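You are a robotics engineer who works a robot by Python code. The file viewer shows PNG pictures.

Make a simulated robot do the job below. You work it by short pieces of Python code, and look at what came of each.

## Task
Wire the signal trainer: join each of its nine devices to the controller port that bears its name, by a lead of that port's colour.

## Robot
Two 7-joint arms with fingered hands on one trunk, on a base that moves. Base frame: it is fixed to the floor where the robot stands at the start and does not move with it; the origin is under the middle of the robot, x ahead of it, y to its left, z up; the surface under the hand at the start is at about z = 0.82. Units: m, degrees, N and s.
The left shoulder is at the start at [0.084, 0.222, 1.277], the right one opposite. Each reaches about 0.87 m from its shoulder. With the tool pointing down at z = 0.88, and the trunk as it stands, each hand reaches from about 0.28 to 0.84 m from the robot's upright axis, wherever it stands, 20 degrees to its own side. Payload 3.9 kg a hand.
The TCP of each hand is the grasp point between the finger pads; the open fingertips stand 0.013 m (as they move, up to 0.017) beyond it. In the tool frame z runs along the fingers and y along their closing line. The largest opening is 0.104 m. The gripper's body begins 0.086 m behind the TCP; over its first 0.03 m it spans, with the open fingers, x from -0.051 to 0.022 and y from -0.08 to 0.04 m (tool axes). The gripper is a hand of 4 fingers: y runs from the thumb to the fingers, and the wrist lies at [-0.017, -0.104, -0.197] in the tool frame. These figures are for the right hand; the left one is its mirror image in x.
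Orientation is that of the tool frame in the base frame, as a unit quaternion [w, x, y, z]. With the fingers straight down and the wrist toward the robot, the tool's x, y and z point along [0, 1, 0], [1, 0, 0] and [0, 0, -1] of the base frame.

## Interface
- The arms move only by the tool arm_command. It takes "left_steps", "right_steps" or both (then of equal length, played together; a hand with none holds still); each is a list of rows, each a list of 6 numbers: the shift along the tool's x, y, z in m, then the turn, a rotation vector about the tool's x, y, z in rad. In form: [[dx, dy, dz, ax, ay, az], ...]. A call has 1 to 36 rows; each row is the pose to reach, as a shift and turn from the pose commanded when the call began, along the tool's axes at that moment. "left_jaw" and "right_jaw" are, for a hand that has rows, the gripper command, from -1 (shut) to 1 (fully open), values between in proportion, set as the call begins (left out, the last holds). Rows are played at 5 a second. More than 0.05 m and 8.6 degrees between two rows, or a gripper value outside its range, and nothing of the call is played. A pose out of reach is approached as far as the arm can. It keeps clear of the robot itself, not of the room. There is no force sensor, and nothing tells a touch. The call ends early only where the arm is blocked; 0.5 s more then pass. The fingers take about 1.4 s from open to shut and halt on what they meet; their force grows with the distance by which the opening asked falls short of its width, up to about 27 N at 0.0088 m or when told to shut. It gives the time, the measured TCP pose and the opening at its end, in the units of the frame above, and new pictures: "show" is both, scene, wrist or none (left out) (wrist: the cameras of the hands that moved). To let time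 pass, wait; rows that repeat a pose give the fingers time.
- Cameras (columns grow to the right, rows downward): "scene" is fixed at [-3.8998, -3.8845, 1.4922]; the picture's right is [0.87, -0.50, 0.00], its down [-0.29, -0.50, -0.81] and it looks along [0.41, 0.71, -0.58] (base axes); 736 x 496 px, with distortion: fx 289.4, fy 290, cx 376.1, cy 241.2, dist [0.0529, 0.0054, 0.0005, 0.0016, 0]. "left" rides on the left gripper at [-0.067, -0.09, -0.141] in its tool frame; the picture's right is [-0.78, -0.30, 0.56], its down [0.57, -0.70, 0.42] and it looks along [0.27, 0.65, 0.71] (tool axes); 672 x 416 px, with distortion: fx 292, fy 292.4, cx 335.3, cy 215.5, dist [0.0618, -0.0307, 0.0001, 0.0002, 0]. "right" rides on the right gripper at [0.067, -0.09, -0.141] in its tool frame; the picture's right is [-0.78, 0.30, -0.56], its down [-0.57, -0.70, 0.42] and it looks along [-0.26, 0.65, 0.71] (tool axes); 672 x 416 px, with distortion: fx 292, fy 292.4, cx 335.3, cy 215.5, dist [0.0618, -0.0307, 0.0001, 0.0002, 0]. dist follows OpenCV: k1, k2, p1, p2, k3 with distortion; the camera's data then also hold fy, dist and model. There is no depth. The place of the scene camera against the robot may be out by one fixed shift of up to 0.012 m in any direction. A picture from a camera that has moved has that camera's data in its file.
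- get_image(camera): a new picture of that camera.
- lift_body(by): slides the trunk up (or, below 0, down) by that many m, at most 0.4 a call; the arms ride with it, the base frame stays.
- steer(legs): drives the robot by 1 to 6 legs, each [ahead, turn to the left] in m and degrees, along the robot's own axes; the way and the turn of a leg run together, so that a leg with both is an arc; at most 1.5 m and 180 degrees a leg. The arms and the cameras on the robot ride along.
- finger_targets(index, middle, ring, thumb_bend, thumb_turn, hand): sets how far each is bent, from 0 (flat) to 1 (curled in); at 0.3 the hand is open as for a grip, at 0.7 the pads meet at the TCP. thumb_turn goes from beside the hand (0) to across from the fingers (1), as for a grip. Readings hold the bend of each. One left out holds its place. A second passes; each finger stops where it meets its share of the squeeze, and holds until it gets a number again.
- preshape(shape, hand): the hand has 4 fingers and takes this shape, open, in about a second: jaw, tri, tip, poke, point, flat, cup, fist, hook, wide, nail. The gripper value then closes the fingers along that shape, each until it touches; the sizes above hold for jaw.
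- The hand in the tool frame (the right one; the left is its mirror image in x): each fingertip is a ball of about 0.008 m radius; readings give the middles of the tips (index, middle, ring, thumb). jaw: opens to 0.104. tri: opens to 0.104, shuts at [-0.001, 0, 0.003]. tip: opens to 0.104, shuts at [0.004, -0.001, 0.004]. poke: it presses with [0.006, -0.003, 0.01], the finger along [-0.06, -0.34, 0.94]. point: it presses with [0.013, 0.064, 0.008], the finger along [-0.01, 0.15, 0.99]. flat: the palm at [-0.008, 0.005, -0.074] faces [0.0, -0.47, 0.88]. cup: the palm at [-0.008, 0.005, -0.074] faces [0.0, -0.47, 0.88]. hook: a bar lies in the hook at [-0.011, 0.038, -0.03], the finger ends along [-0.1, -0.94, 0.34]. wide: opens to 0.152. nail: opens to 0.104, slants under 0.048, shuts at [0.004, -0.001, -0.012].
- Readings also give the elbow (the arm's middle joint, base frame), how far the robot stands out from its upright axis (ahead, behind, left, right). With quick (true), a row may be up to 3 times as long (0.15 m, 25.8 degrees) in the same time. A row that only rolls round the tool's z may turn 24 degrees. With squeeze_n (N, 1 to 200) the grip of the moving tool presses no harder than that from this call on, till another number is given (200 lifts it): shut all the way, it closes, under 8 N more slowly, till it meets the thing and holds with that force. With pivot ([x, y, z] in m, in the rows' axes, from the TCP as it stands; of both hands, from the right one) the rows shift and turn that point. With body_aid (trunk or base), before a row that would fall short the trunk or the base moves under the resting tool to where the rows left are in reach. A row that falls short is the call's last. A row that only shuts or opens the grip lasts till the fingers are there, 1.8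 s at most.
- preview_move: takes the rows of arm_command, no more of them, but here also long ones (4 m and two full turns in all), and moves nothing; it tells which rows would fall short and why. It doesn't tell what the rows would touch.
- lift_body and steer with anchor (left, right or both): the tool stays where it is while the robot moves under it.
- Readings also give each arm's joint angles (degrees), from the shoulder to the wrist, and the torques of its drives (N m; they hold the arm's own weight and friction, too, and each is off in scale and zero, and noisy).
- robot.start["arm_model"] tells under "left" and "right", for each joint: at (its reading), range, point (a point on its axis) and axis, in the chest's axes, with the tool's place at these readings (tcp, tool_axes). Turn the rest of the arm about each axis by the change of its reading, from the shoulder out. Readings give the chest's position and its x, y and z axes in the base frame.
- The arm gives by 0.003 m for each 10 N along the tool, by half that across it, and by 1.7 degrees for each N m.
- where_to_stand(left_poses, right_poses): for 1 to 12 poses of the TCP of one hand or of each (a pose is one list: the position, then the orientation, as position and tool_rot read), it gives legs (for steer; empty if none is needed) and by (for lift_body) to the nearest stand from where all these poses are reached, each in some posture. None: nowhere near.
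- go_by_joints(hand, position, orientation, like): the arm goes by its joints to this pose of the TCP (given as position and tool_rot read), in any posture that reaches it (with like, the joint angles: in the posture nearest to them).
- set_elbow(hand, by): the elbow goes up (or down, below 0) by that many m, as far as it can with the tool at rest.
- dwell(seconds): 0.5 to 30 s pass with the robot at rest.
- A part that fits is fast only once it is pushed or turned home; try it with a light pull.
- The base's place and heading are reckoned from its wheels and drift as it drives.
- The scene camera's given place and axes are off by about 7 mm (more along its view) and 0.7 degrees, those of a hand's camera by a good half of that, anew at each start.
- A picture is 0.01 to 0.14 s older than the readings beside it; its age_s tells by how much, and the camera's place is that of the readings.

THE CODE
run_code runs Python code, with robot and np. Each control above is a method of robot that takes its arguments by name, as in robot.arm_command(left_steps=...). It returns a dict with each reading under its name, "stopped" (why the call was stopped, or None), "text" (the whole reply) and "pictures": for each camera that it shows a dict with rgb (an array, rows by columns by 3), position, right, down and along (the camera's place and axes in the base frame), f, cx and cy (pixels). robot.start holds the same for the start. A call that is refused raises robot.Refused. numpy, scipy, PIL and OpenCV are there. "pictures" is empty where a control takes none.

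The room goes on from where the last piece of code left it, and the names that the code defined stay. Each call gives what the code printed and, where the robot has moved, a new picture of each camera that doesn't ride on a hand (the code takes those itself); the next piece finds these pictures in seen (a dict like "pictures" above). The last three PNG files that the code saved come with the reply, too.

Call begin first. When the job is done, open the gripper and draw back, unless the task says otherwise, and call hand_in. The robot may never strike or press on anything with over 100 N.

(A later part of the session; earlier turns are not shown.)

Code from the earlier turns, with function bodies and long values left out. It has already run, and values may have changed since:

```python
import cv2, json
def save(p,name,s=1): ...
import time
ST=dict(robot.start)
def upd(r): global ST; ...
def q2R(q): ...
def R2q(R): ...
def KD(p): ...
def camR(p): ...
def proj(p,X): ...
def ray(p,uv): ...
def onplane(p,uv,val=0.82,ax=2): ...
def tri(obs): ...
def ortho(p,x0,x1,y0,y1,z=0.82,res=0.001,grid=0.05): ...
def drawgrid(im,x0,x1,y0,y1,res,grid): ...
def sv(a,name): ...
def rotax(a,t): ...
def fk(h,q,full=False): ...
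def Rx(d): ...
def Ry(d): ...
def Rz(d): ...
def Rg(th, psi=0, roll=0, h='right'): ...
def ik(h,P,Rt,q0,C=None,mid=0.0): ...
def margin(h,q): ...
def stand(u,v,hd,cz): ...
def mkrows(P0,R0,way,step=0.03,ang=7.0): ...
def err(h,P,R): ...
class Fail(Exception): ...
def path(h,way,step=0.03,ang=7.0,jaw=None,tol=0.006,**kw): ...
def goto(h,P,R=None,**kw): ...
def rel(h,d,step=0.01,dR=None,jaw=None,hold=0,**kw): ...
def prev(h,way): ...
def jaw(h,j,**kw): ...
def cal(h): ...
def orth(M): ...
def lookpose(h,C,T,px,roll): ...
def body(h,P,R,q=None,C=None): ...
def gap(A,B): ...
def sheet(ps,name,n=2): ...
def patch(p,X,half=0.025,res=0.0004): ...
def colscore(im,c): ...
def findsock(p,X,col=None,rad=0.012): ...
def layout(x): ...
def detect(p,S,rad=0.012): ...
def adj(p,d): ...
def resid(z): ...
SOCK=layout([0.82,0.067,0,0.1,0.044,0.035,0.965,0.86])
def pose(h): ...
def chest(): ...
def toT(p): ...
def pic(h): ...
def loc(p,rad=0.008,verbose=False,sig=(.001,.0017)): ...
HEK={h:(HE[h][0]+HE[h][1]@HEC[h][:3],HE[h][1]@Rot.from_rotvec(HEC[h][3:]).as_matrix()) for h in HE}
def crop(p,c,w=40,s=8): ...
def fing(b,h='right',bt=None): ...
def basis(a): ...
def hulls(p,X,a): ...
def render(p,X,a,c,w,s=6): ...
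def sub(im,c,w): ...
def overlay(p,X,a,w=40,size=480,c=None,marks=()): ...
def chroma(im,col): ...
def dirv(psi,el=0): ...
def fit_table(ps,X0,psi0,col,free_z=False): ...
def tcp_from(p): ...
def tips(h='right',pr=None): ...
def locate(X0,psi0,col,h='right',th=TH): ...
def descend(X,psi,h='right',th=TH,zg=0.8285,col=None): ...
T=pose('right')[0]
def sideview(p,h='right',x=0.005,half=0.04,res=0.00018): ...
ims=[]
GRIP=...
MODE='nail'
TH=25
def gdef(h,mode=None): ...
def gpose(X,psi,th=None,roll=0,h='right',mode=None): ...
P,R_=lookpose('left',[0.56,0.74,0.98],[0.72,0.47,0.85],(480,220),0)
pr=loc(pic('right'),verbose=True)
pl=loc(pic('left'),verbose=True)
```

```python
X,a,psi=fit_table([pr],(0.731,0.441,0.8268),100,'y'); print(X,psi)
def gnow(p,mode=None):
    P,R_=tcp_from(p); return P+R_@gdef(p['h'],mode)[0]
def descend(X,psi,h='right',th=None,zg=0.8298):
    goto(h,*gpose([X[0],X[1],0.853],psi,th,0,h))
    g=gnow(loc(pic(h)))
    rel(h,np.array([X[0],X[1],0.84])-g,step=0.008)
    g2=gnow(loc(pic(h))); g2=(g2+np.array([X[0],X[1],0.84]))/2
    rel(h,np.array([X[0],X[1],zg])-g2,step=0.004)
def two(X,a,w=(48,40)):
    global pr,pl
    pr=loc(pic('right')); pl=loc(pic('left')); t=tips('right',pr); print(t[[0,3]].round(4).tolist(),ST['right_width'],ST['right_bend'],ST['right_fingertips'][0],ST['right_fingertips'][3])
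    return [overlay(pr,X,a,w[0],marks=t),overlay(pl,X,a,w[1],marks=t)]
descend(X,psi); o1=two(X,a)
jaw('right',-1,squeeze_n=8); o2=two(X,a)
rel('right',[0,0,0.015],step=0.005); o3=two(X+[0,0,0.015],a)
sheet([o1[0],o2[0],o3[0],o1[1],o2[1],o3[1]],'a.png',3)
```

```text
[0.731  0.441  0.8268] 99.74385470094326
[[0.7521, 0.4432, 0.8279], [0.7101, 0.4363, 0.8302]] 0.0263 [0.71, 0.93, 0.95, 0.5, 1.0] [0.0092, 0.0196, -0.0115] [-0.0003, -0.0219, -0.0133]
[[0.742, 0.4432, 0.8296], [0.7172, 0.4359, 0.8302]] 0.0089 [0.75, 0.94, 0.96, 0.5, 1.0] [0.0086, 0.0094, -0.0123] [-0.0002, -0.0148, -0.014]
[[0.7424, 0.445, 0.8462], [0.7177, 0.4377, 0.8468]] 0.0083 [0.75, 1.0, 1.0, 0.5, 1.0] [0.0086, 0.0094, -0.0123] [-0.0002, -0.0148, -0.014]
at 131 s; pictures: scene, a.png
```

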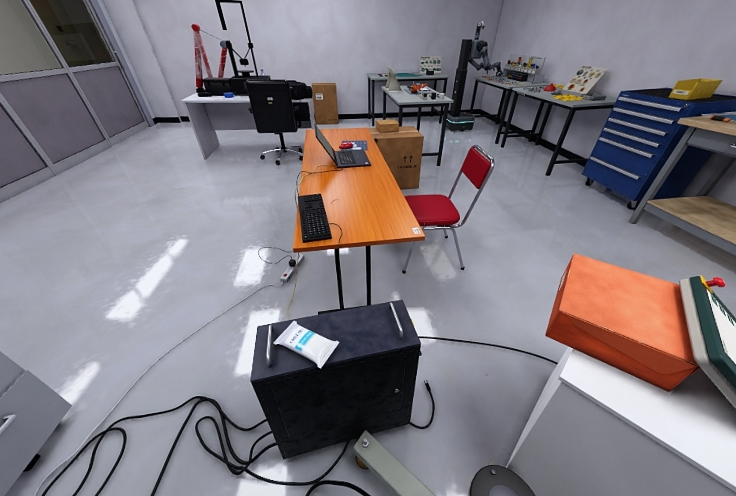

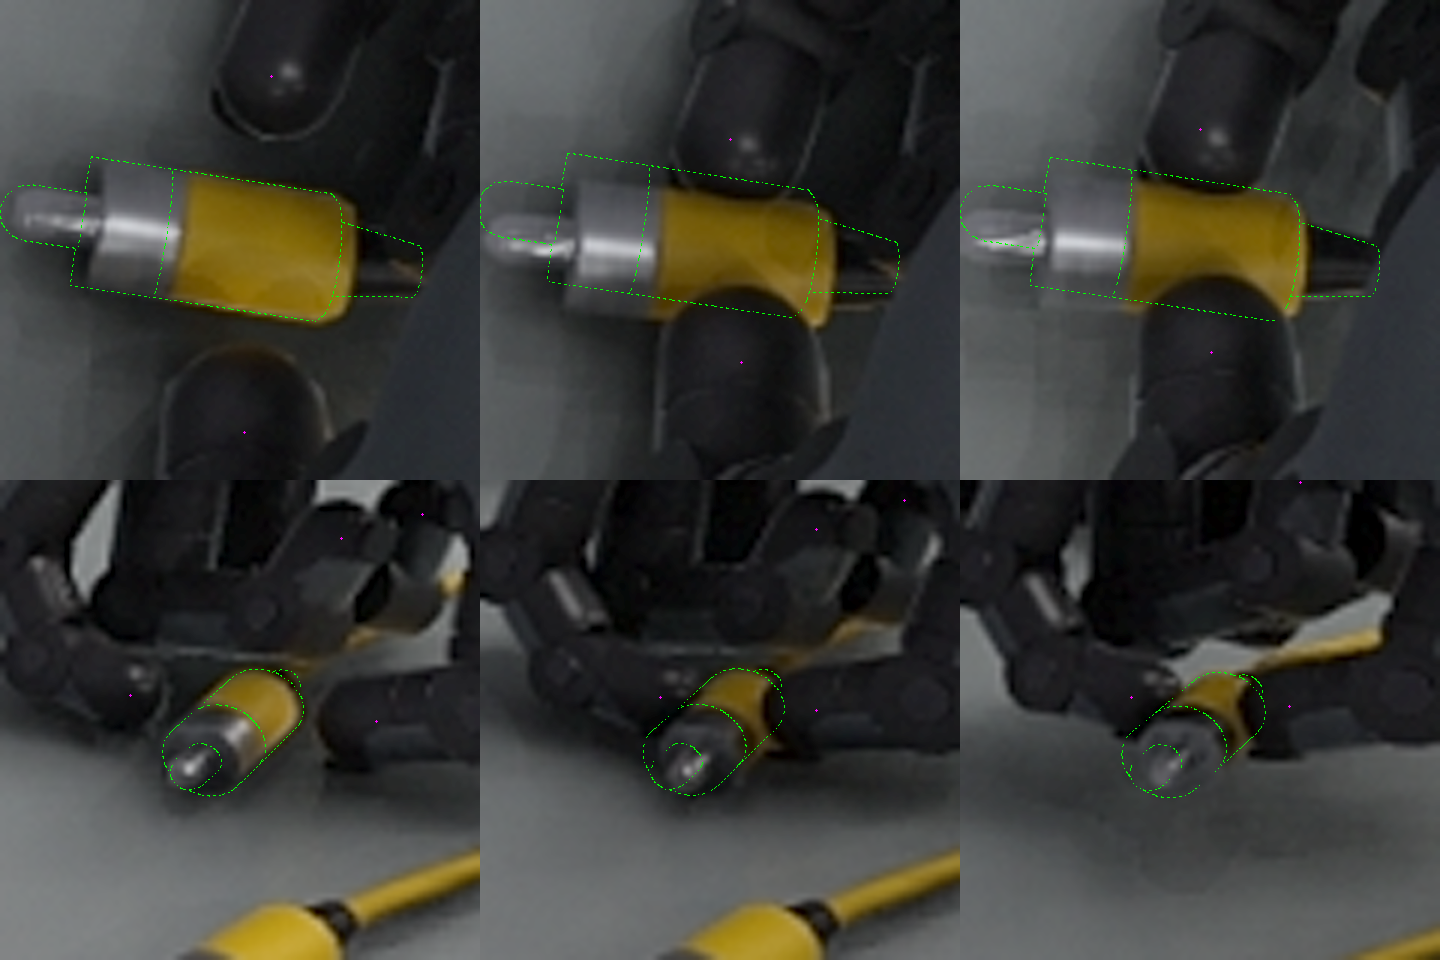

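```python
def hcrop(p,c=(325,275),w=48,size=384):
    im=cv2.resize(sub(p['rgb'],c,w),(size,size),interpolation=cv2.INTER_CUBIC); im=(255*(im/255.)**0.75).astype(np.uint8)
    for x in range(0,size,48):
        for y in range(0,size,48): cv2.drawMarker(im,(x,y),(0,255,255),cv2.MARKER_CROSS,5,1)
    return im
ims=[hcrop(pr)]
for Xg,ps_ in [([0.735,0.41,0.85],80),([0.74,0.37,0.855],60),([0.745,0.33,0.86],40),([0.745,0.29,0.86],20),([0.75,0.25,0.863],0)]:
    goto('right',*gpose(Xg,ps_),step=0.015,ang=5); pr=pic('right'); ims.append(hcrop(pr)); print(ST['right_width'],ST['right_joint angles'])
    if ST['right_width']<0.0065: break
sheet(ims,'a.png',3); sheet([pr,pic('left')],'b.png')
```

```text
0.0083 [8.2, 17.2, -38.3, 99.3, -4.7, -63.8, 81.5]
0.0083 [5.8, 12.8, -35.1, 98.6, -16.2, -72.0, 96.2]
0.0083 [7.6, 12.7, -35.4, 96.1, -21.4, -82.3, 114.0]
0.0082 [10.8, 12.7, -34.4, 93.1, -21.6, -93.4, 129.4]
0.0082 [15.6, 9.8, -30.0, 85.5, -21.0, -103.1, 142.7]
at 138 s; pictures: scene, a.png, b.png
```

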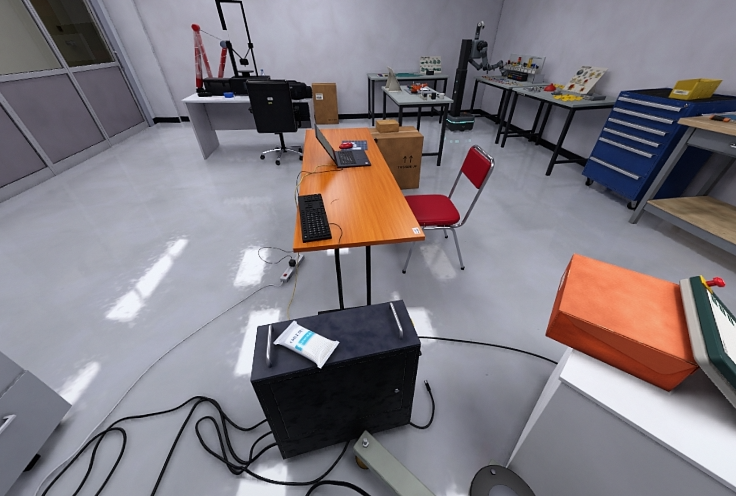

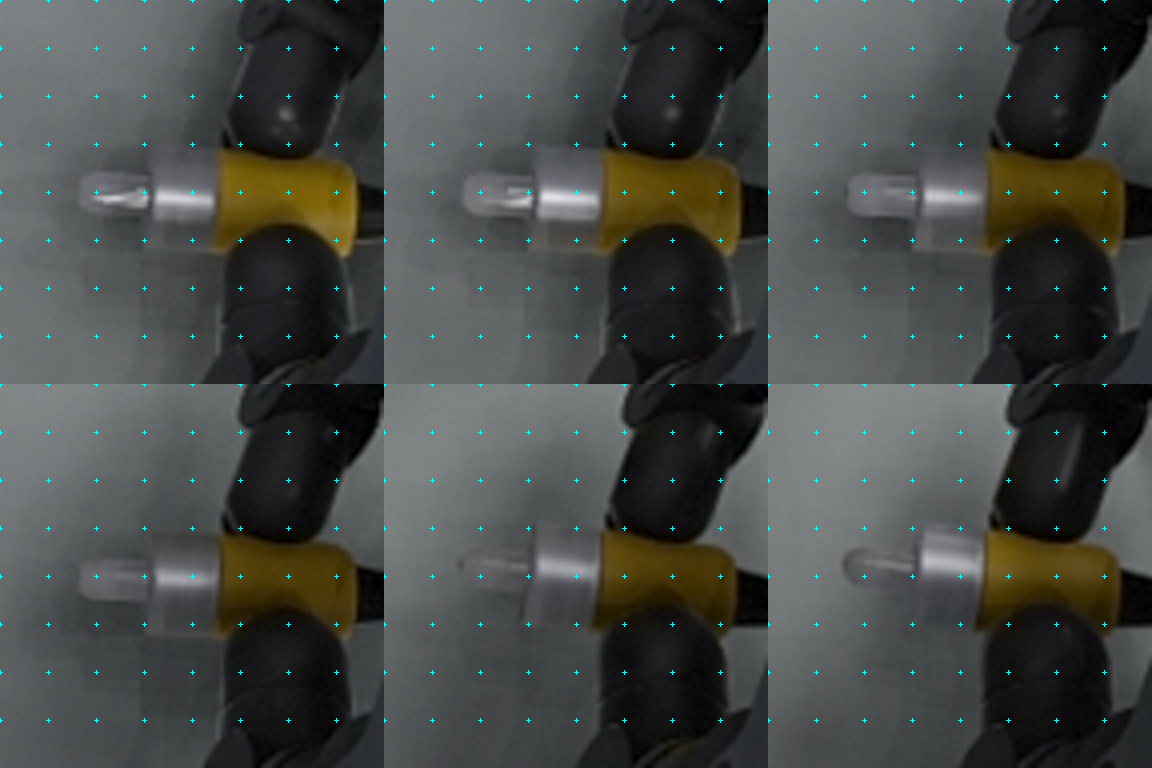

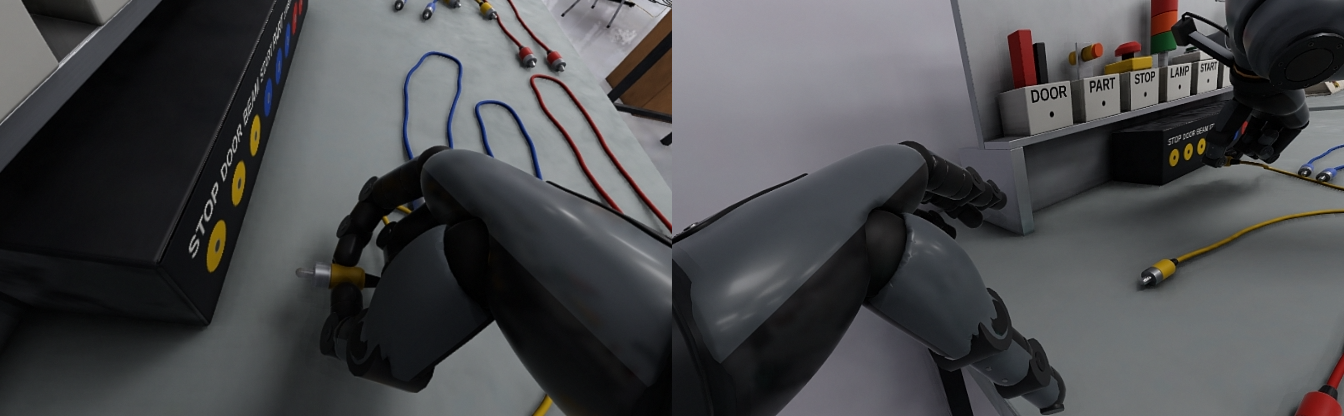

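```python
def chk(h,P,R_):
    o='right' if h=='left' else 'left'; A=body(h,P,R_); s='zmin %.3f umax %.3f gap %.3f'%((A[:,2]-A[:,3]).min(),(A[:,0]+A[:,3]).max(),gap(A,body(o,*pose(o),ST[o+'_joint angles']))); return s
upd(robot.preshape(shape='fist',hand='left'))
T=np.array([0.79,0.243,0.86])
for off,px,roll in (([-0.09,0.26,0.07],(430,200),20),([-0.09,0.26,0.07],(400,220),30),([-0.07,0.28,0.08],(400,220),30)):
    P,R_=lookpose('left',T+off,T,px,roll); print(P,chk('left',P,R_))
P,R_=lookpose('left',T+[-0.09,0.28,0.08],T,(420,230),20); print(P,chk('left',P,R_))
goto('left',P,R_)
pr=loc(pic('right'),verbose=True); pl=loc(pic('left'),verbose=True); save(pl,'l.png',2); print(ST['left_fingertips'],gnow(pr))
Xp=gnow(pr)-[0,0,0.003]; ap=dirv(0)
sheet([overlay(pr,Xp,ap,48),overlay(pl,Xp,ap,40)],'a.png')
```

```text
[0.8135 0.3781 0.8676] zmin 0.846 umax 0.871 gap 0.064
[0.8009 0.3631 0.8787] zmin 0.857 umax 0.853 gap 0.036
[0.808  0.3759 0.8852] zmin 0.863 umax 0.863 gap 0.044
[0.8029 0.3852 0.887 ] zmin 0.865 umax 0.863 gap 0.060
right loc [9, 10, 11] [ 0.6714 -0.1757  1.0168 -0.2247  0.5993  0.3246] res 0.04
left loc [2, 3, 9, 10, 11] [ 0.1101 -0.5626  0.6808  0.966  -0.4628  0.9551] res 0.09
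[[-0.0082, -0.0056, -0.0548], [0.011, -0.0062, -0.0557], [0.0298, -0.0105, -0.0618], [-0.0211, 0.0172, -0.0191]] [0.7481 0.2491 0.862 ]
at 145 s; pictures: scene, l.png, a.png
```

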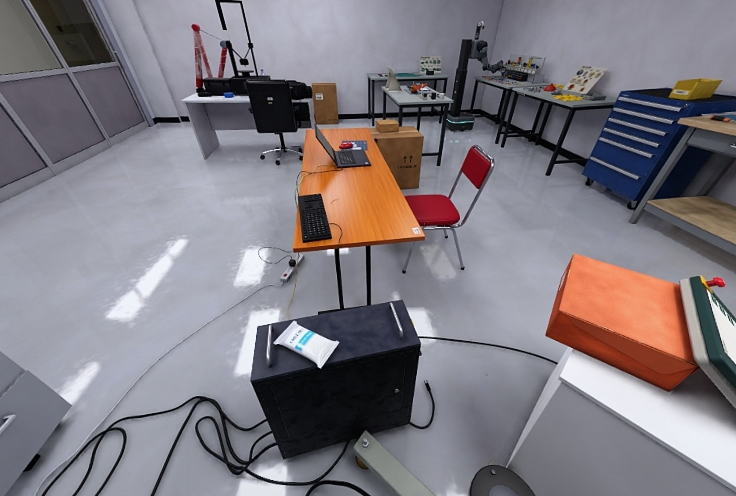

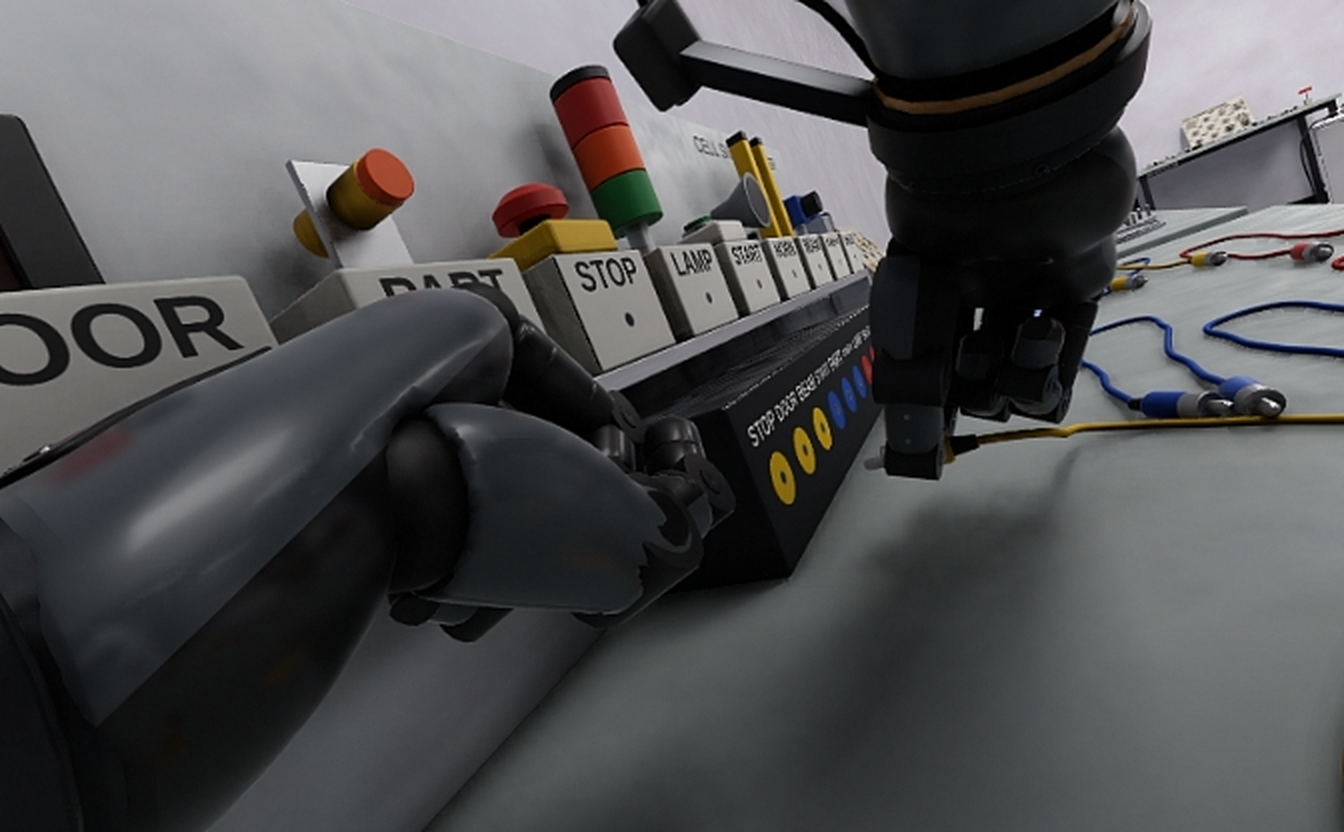

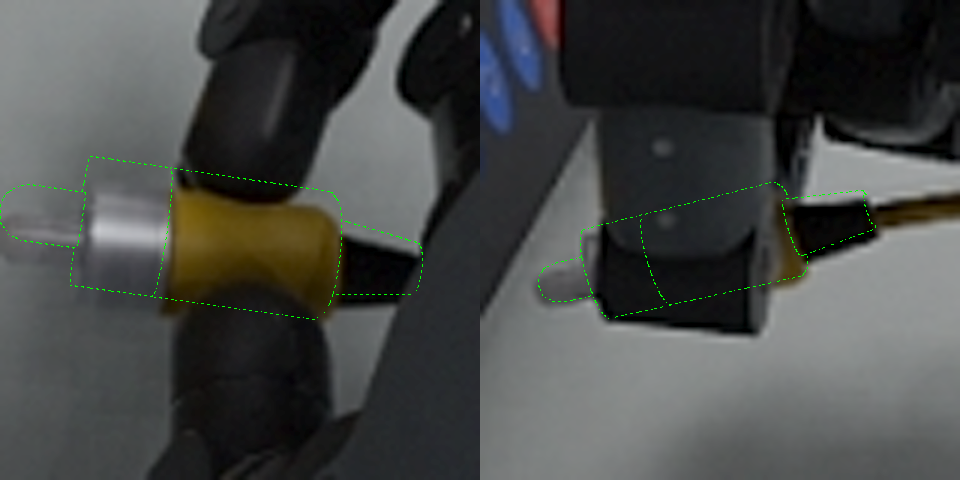

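```python
def occluders(h,P,R_):
    t=np.array(ST[h+'_fingertips']); sx=1 if h=='right' else -1; S=[]
    for k in np.linspace(0,1,6):
        S.append(np.r_[t[3]+k*np.array([-0.002*sx,-0.03,-0.01]),0.0085+0.0055*k]); S.append(np.r_[t[0]+k*np.array([0,0.018,-0.003]),0.0075+0.002*k])
        S.append(np.r_[t[3]+np.array([-0.002*sx,-0.03,-0.01])+k*np.array([-0.004*sx,-0.015,-0.04]),0.014])
    S=np.array(S); return np.c_[S[:,:3]@R_.T+P,S[:,3]]
def contour(p,X,a,occ=None,uface=None):
    c=np.round(proj(p,X)).astype(int); w=int(292*0.034/np.linalg.norm(p['position']-X)*1.25)+4; s=6
    lab=render(p,X,a,c,w,s); K,D=KD(p); out=[]
    for L in (1,2,3,4):
        m=(lab==L).astype(np.uint8)
        if not m.any(): continue
        sm=cv2.GaussianBlur(m.astype(np.float32),(0,0),3); gy,gx=np.gradient(sm)
        for ct in cv2.findContours(m,cv2.RETR_LIST,cv2.CHAIN_APPROX_NONE)[0]:
            for x,y in ct[::s,0]:
                n=-np.array([gx[y,x],gy[y,x]]); nn=np.linalg.norm(n)
                if nn<0.09: continue
                n/=nn; xo,yo=np.clip(np.round([x+2*n[0],y+2*n[1]]).astype(int),0,2*w*s-1); Lo=lab[yo,xo]
                if Lo!=0 and Lo<L: continue
                if L==1 and Lo==2: continue
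                out.append([(x+0.5*n[0]+.5)/s-.5+c[0]-w,(y+0.5*n[1]+.5)/s-.5+c[1]-w,n[0],n[1],L,Lo])
    out=np.array(out); nn=cv2.undistortPoints(out[:,None,:2].copy(),K,D)[:,0]; d=np.c_[nn,np.ones(len(nn))]@camR(p).T; d/=np.linalg.norm(d,axis=1)[:,None]
    o=p['position']; w0=o-X; b=d@a; t=(b*(w0@a)-d@w0)/(1-b*b); W=o+d*t[:,None]
    ok=(out[:,0]>3)&(out[:,0]<668)&(out[:,1]>3)&(out[:,1]<412)
    if occ is not None:
        for S in occ:
            tt=d@(S[:3]-o); ok&=~((np.linalg.norm(o+d*tt[:,None]-S[:3],axis=1)<S[3])&(tt<t+0.004))
    if uface is not None: ok&=W[:,0]<uface-0.001
    return W[ok],out[ok,2:4],out[ok,4]
def grads(p):
    if 'g' not in p:
        f=np.sqrt(p['rgb'].astype(np.float32)+8)*12; f=cv2.GaussianBlur(f,(0,0),0.6); gy,gx=np.gradient(f,axis=(0,1)); p['g']=(gx,gy)
    return p['g']
def samp(im,uv): 
    sh=uv.shape[:-1]; uv=uv.reshape(-1,2).astype(np.float32); n=len(uv); m=int(np.ceil(n/1000))*1000; U=np.zeros((m,2),np.float32); U[:n]=uv; U=U.reshape(-1,1000,2)
    return cv2.remap(im,U[...,0].copy(),U[...,1].copy(),cv2.INTER_CUBIC).reshape(m,-1)[:n].reshape(sh+(-1,))
def edge(p,uv,n):
    gx,gy=grads(p); return np.linalg.norm(samp(gx,uv)*n[...,0:1]+samp(gy,uv)*n[...,1:2],axis=-1)
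def fit_hand(ps,X,a,occ,spread=(0.003,0.15),uface=None,seed=0,verbose=True):
    rng=np.random.default_rng(seed); X00,a00=X.copy(),a.copy()
    def mv(W,X,a,x):
        _,e,f=basis(a); s=(W-X)@a; return W[None]+x[:,None,:3]+s[None,:,None]*(x[:,3,None,None]*e+x[:,4,None,None]*f)
    def app(X,a,x):
        _,e,f=basis(a); a2=a+x[3]*e+x[4]*f; return X+x[:3],a2/np.linalg.norm(a2)
    if spread:
      for rnd in range(2):
        C=[contour(p,X,a,occ,uface) for p in ps]; mu=np.zeros(5); cov=np.diag(np.array([spread[0]]*3+[spread[1]]*2)**2)*(1 if rnd==0 else 0.15)
        for it in range(9):
            xs=rng.multivariate_normal(mu,cov,1500); sc=np.zeros(len(xs))
            for p,(W,n,L) in zip(ps,C):
                if len(W)<5: continue
                e=edge(p,proj(p,mv(W,X,a,xs)),n[None]); sc+=(e/(e+12)).sum(1)/np.sqrt(len(W))
            top=xs[np.argsort(-sc)[:60]]; mu=top.mean(0); cov=np.cov(top.T)*1.2+np.diag(np.array([1e-4]*3+[4e-3]*2)**2)
        X,a=app(X,a,mu)
    ts=np.linspace(-1.5,1.5,25)
    for it in range(5):
        A=[];b=[];wt=[];cnt=[]
        for p in ps:
            W,n,L=contour(p,X,a,occ,uface)
            if len(W)<5: cnt.append(0); continue
            uv=proj(p,W); e=edge(p,uv[:,None]+ts[None,:,None]*n[:,None],n[:,None]); k=e.argmax(1); pk=e.max(1); good=(k>0)&(k<24)&(pk>4)
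            eps=np.array([1e-4]*3+[5e-3]*2); J=(((proj(p,mv(W,X,a,np.diag(eps)))-uv[None])*n[None]).sum(2)/eps[:,None]).T
            A.append(J[good]); b.append(ts[k][good]); wt.append((pk/(pk+15))[good]); cnt.append((int(good.sum()),len(W)))
        A=np.vstack(A);b=np.concatenate(b);wt=np.concatenate(wt); x=np.zeros(5); Pm=np.diag(1/np.array([0.003]*3+[0.15]*2)**2)
        for k in range(6):
            w=wt/(1+((A@x-b)/0.45)**2)/0.5**2; Hh=A.T@(A*w[:,None])+Pm; x=np.linalg.solve(Hh,A.T@(w*b))
        X,a=app(X,a,x)
    if verbose: print(' plug',X,'yaw %.1f pitch %.1f'%(np.degrees(np.arctan2(a[1],a[0])),np.degrees(np.arcsin(a[2]))),'tip',X+a*0.0245,cnt,'rms %.2f'%np.sqrt(np.mean((A@x-b)**2)),'sd',np.sqrt(np.diag(np.linalg.inv(Hh)))*[1e3,1e3,1e3,57,57])
    return X,a
occ=occluders('right',*tcp_from(pr)); t0=time.time()
for sd in range(3): Xh,ah=fit_hand([pr,pl],Xp,ap,occ,seed=sd)
print(time.time()-t0, gnow(pr))
sheet([overlay(pr,Xh,ah,56,672,marks=contour(pr,Xh,ah,occ)[0]),overlay(pl,Xh,ah,42,672,marks=contour(pl,Xh,ah,occ)[0])],'a.png')
```

```text
plug [0.748  0.251  0.8584] yaw 2.9 pitch 2.0 tip [0.7724 0.2522 0.8592] [(136, 199), (53, 56)] rms 0.51 sd [0.0559 0.1116 0.2173 0.419  0.8143]
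 plug [0.748  0.251  0.8584] yaw 2.9 pitch 2.0 tip [0.7724 0.2522 0.8592] [(137, 199), (53, 56)] rms 0.51 sd [0.0554 0.1108 0.2164 0.4144 0.8113]
 plug [0.748  0.251  0.8584] yaw 2.8 pitch 2.0 tip [0.7724 0.2522 0.8592] [(137, 199), (53, 56)] rms 0.50 sd [0.0556 0.1101 0.2159 0.4119 0.8084]
7.377835273742676 [0.7481 0.2491 0.862 ]
at 145 s; pictures: a.png
```

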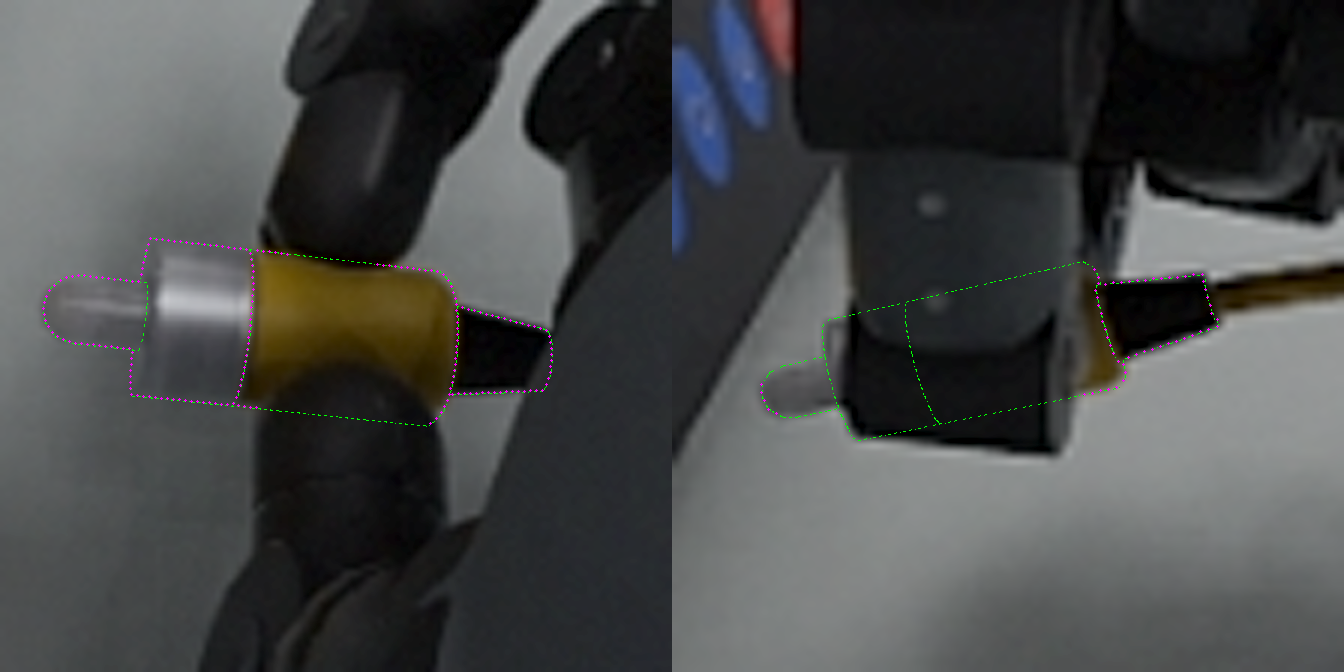

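```python
def rot_between(a,b):
    v=np.cross(a,b); s=np.linalg.norm(v); return np.eye(3) if s<1e-9 else rotax(v,np.arctan2(s,a@b))
HS_={}   # held state: estimated true tcp pose, plug in tool frame
def set_held(P,R_,X,a): HS_.update(P=P,R=R_,x=R_.T@(X-P),a=R_.T@a)
def held(): return HS_['P']+HS_['R']@HS_['x'],HS_['R']@HS_['a']
def move_plug(Xt,at=None,step=0.008,h='right',**kw):
    X,a=held(); dR=np.eye(3) if at is None else rot_between(a,at)
    R2=dR@HS_['R']; P2=np.array(Xt)-R2@HS_['x']
    rows=mkrows(HS_['P'],HS_['R'],[(P2,R2)],step,3.0)
    r=upd(robot.arm_command(**{h+'_steps':rows},**kw))
    if r['stopped']: print('STOPPED',r['stopped'])
    HS_.update(P=P2,R=R2); return r
def setcam(p,P,R_):
    h=p['h']; q=dict(p); q['position']=P+R_@HEK[h][0]; q['right'],q['down'],q['along']=(R_@HEK[h][1]).T; return q
def ring(S,r=0.0035,n=16): return np.array([S+[0,r*np.cos(t),r*np.sin(t)] for t in np.linspace(0,2*np.pi,n,endpoint=False)])
def look(S,spread=(0.001,0.05),uface=None,h='right'):
    global pr,pl
    o='left' if h=='right' else 'right'
    pr=setcam(pic(h),HS_['P'],HS_['R']); pl=loc(pic(o),verbose=True)
    X0,a0=held(); occ=occluders(h,HS_['P'],HS_['R'])
    X,a=fit_hand([pr,pl],X0,a0,occ,spread,uface); print('  vs predicted mm',(X-X0)*1000,'width',ST[h+'_width'],'tip-socket mm',(X+a*0.0245-S)*1000)
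    c=lambda p:np.round(proj(p,X+a*0.008)).astype(int)
    return X,a,[overlay(pr,X,a,60,480,c(pr),ring(S)),overlay(pl,X,a,40,480,c(pl),ring(S))]
set_held(*tcp_from(pr),Xh,ah); U=np.array([1.,0,0]); S=SOCK[9]
move_plug(S-U*0.055,U); 
print(gnow(loc(pic('right'),verbose=True)),HS_['P']+HS_['R']@GRIP['nail'][0])
move_plug(S-U*0.0335)
X,a,ims=look(S); sheet(ims,'a.png'); sheet([pr,pl],'b.png')
```

```text
[0.7673 0.2423 0.8622] [0.7652 0.2411 0.8636]
left loc [2, 3, 4, 9] [-0.2836 -0.2576  0.287   0.6785 -0.9462  0.0762] res 0.06
 plug [0.7866 0.2431 0.86  ] yaw 0.4 pitch 1.0 tip [0.8111 0.2433 0.8605] [(138, 197), (57, 58)] rms 0.45 sd [0.0628 0.112  0.2296 0.4519 0.9605]
  vs predicted mm [0.1416 0.1011 0.0401] width 0.0083 tip-socket mm [-8.8632  0.2884  0.4861]
at 147 s; pictures: scene, a.png, b.png
```

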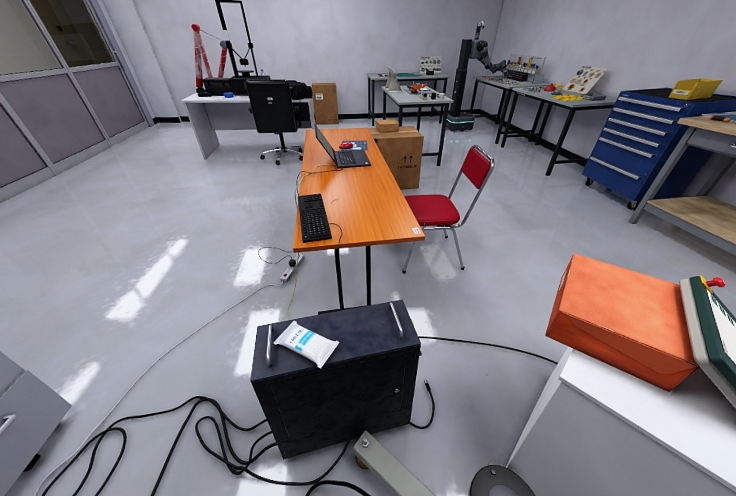

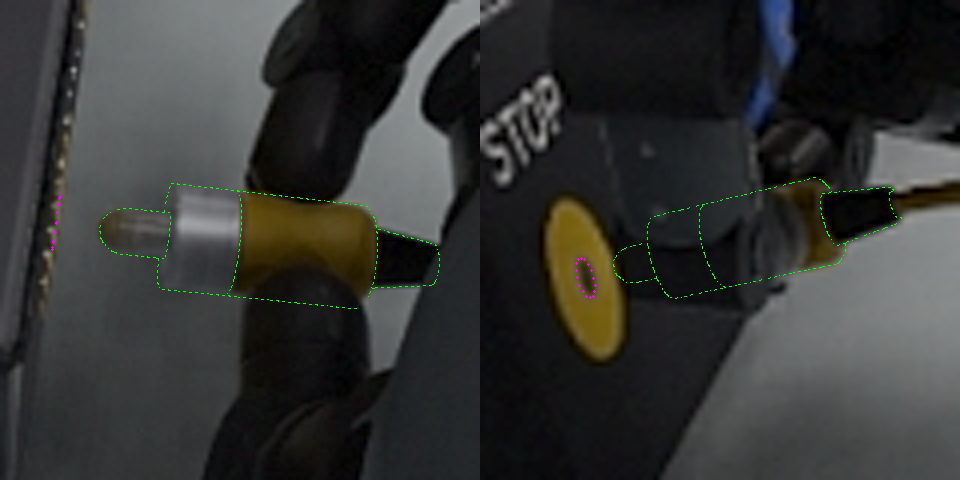

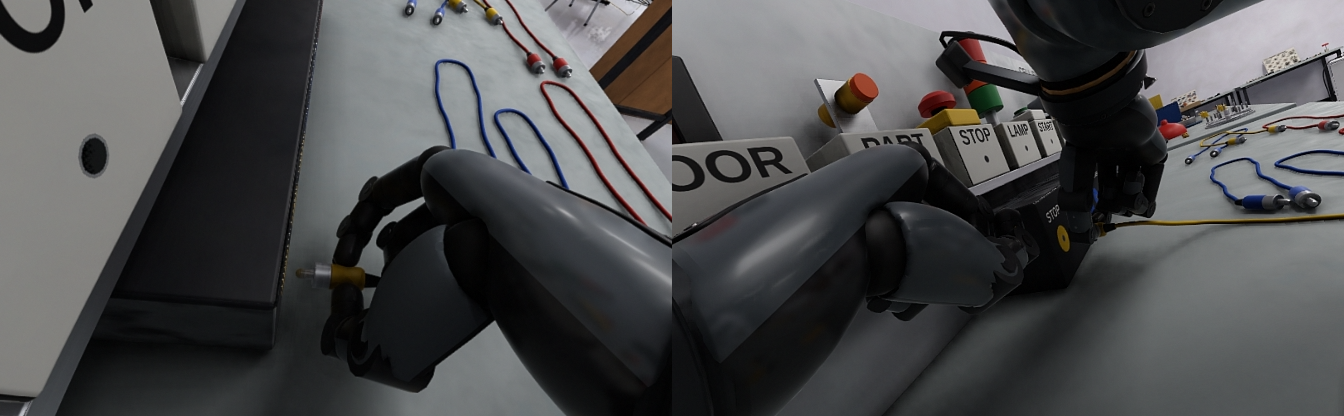

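```python
ims=[]; base=S-U*0.0275
for d in (0.002,0.005,0.008):
    move_plug(base+U*d,step=0.003); X,a,im=look(S,None,0.82); ims+=im; print(d,ST['right_joint torques'])
    if np.linalg.norm(X-held()[0])>0.002: break
sheet(ims[0::2]+ims[1::2],'a.png',len(ims)//2)
```

```text
left loc [2, 3] [-0.2695 -0.3689  0.1953  0.3033 -0.8045 -0.2299] res 0.07
 plug [0.7939 0.2427 0.8591] yaw -0.7 pitch 1.3 tip [0.8184 0.2424 0.8597] [(131, 181), (58, 60)] rms 0.52 sd [0.0736 0.1251 0.2643 0.5059 1.0746]
  vs predicted mm [-0.591  -0.3453 -0.8586] width 0.0074 tip-socket mm [-1.5989 -0.6416 -0.3114]
0.002 [16.26, -0.85, 1.26, 7.1, -1.3, 0.19, -0.03]
left loc [2, 3] [-0.1997 -0.83   -0.2529  0.1498  0.0817  0.3354] res 0.05
 plug [0.7961 0.2426 0.859 ] yaw -0.6 pitch 1.8 tip [0.8206 0.2423 0.8598] [(130, 171), (40, 58)] rms 0.47 sd [0.0821 0.1397 0.2969 0.5357 1.126 ]
  vs predicted mm [-1.3926 -0.4192 -0.9915] width 0.0074 tip-socket mm [ 0.5936 -0.6879 -0.2151]
0.005 [16.7, -0.75, 1.53, 7.82, -1.4, 0.59, -0.08]
left loc [2, 3] [-0.1384 -0.8181 -0.2329  0.2942  0.0871  0.2457] res 0.04
 plug [0.7981 0.2426 0.8588] yaw -1.6 pitch -1.3 tip [0.8226 0.2419 0.8582] [(125, 166), (42, 58)] rms 0.52 sd [0.081  0.1407 0.3033 0.6072 1.3134]
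  vs predicted mm [-2.3752 -0.424  -1.2385] width 0.0074 tip-socket mm [ 2.609  -1.0937 -1.8099]
0.008 [17.63, -0.66, 1.61, 7.78, -1.51, 0.8, -0.07]
at 150 s; pictures: scene, a.png
```

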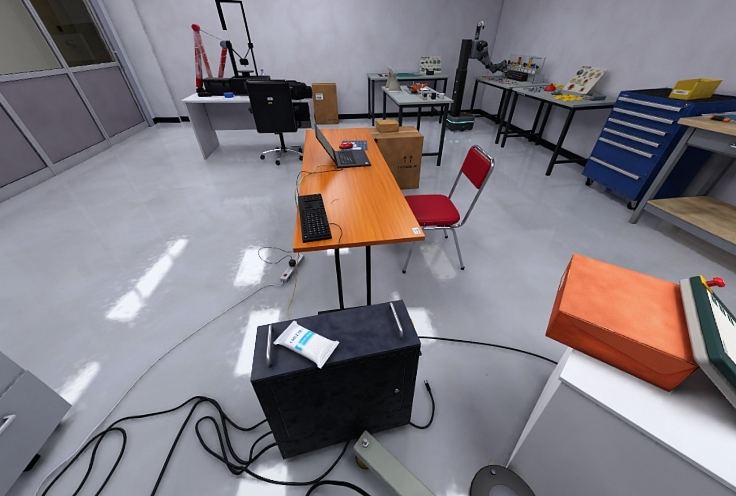

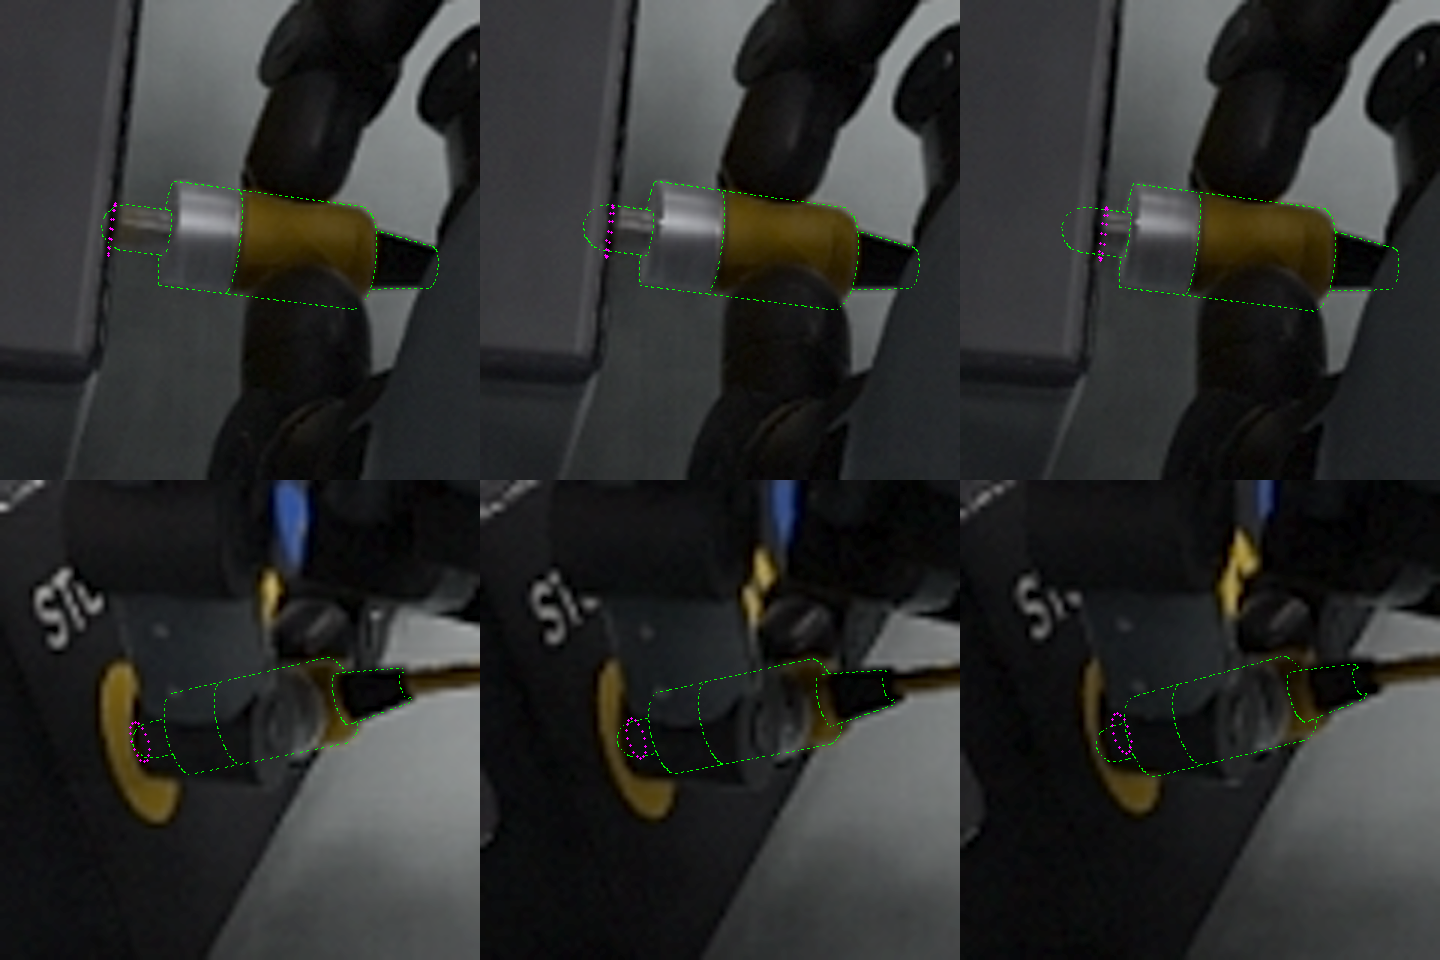

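```python
def gapcrop(p,c=(312,275),w=30,size=360):
    im=cv2.resize(sub(p['rgb'],c,w),(size,size),interpolation=cv2.INTER_CUBIC); return (255*(im/255.)**0.6).astype(np.uint8)
top=[gapcrop(pr)];cl=np.round(proj(pl,S-U*0.015)).astype(int);bot=[gapcrop(pl,cl)]
for d in (0.010,0.012,0.014):
    move_plug(base+U*d,step=0.003); pr=pic('right'); pl_=pic('left'); top.append(gapcrop(pr)); bot.append(gapcrop(pl_,cl)); print(d,ST['right_joint torques'],ST['right_width'],ST['right_fingertips'][0],ST['right_fingertips'][3])
sheet(top+bot,'a.png',4); sheet([pr,pl_],'b.png')
```

```text
0.01 [18.16, 0.16, 1.84, 8.18, -1.73, 1.16, 0.01] 0.0073 [0.0086, 0.0094, -0.0123] [-0.002, -0.0138, -0.0148]
0.012 [19.34, -0.05, 2.12, 7.56, -1.78, 1.29, 0.08] 0.0066 [0.0086, 0.0094, -0.0123] [-0.0011, -0.0136, -0.0143]
0.014 [19.54, 0.26, 1.9, 8.09, -1.8, 1.23, 0.05] 0.0061 [0.0077, 0.0093, -0.0111] [-0.0011, -0.0136, -0.0143]
at 151 s; pictures: scene, a.png, b.png
```

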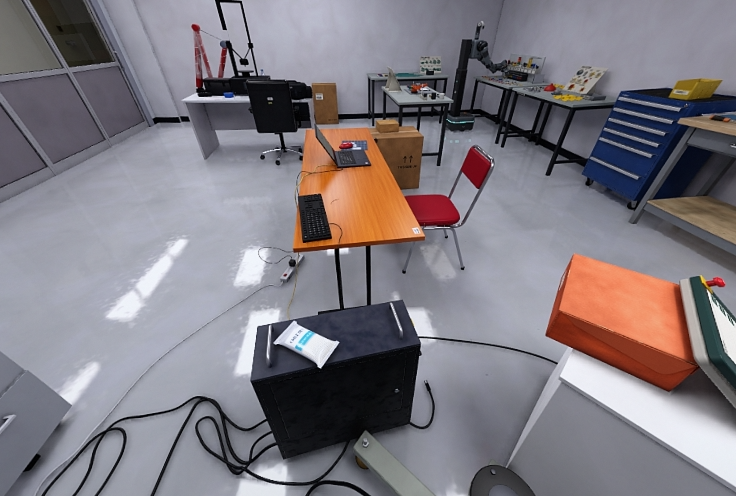

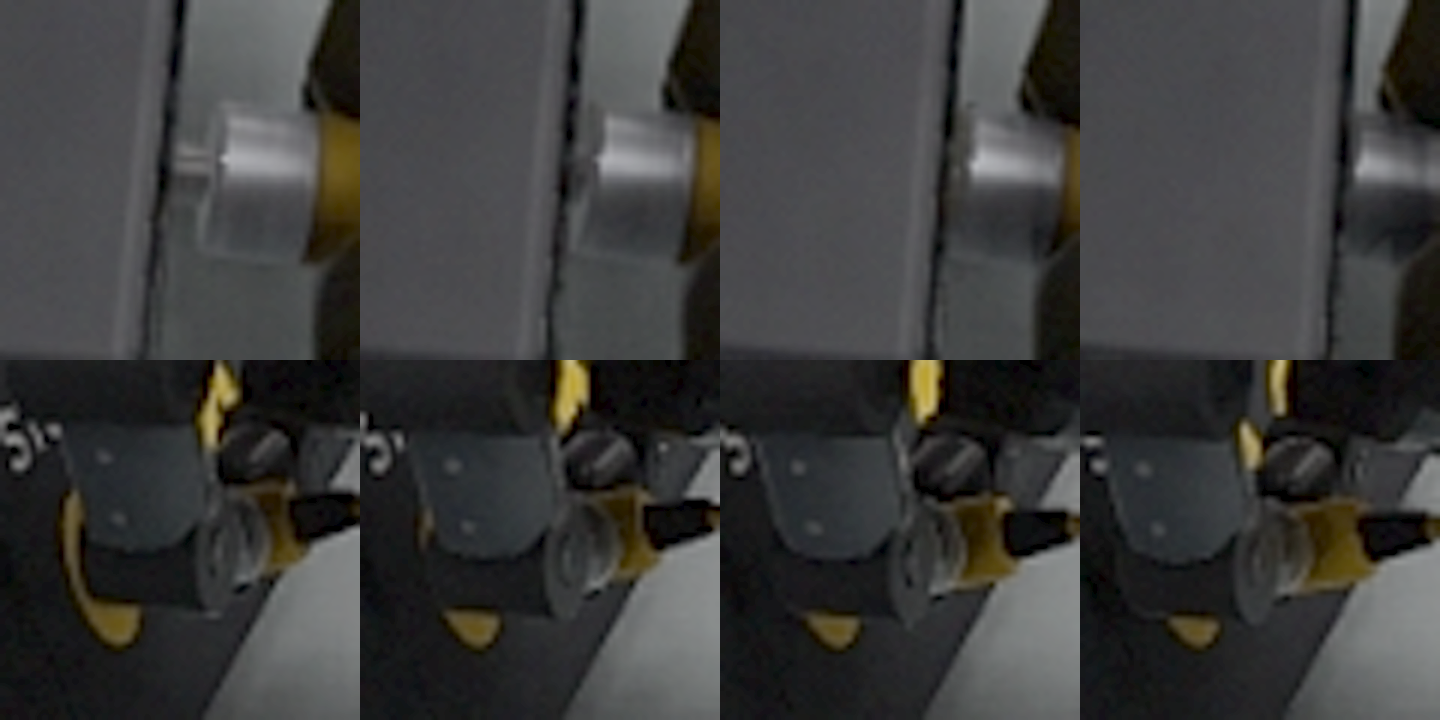

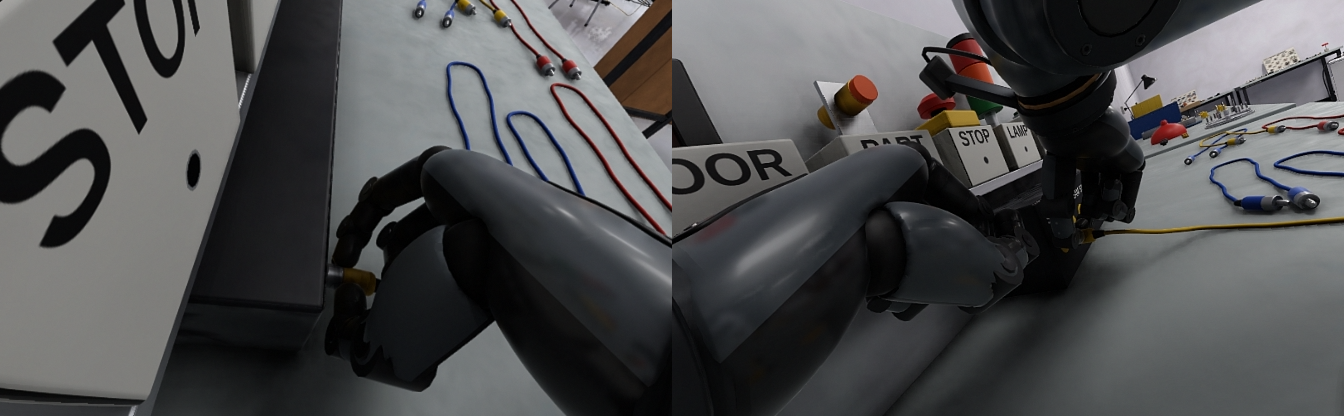

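```python
move_plug(base+U*0.012,step=0.003)
jaw('right',-0.5)
rel('right',[-0.015,0,0.03],step=0.008); rel('right',[-0.05,0.0,0.0])
pr=loc(pic('right'),verbose=True); pl=loc(pic('left'),verbose=True)
X,a=fit_hand([pr,pl],S-U*0.0195,U,None,(0.0015,0.08),0.82); print('gap mm',(S[0]-(X+a*0.0185)[0])*1000)
sheet([overlay(pr,X,a,48,672,marks=ring(S)),overlay(pl,X,a,32,672,marks=ring(S))],'a.png'); sheet([pr,pl],'b.png')
```

```text
right loc [3, 10, 11] [ 1.3459 -0.4417  0.5636 -0.5202 -1.0712  2.3536] res 0.12
left loc [2, 3, 11] [-0.5242 -0.9109 -0.6781  0.7712 -0.7483  0.226 ] res 0.08
 plug [0.7962 0.2448 0.8581] yaw -3.5 pitch 3.6 tip [0.8207 0.2434 0.8596] [(185, 203), (104, 116)] rms 0.42 sd [0.0546 0.0602 0.1005 0.2735 0.4864]
gap mm 5.322075962208017
at 156 s; pictures: scene, a.png, b.png
```

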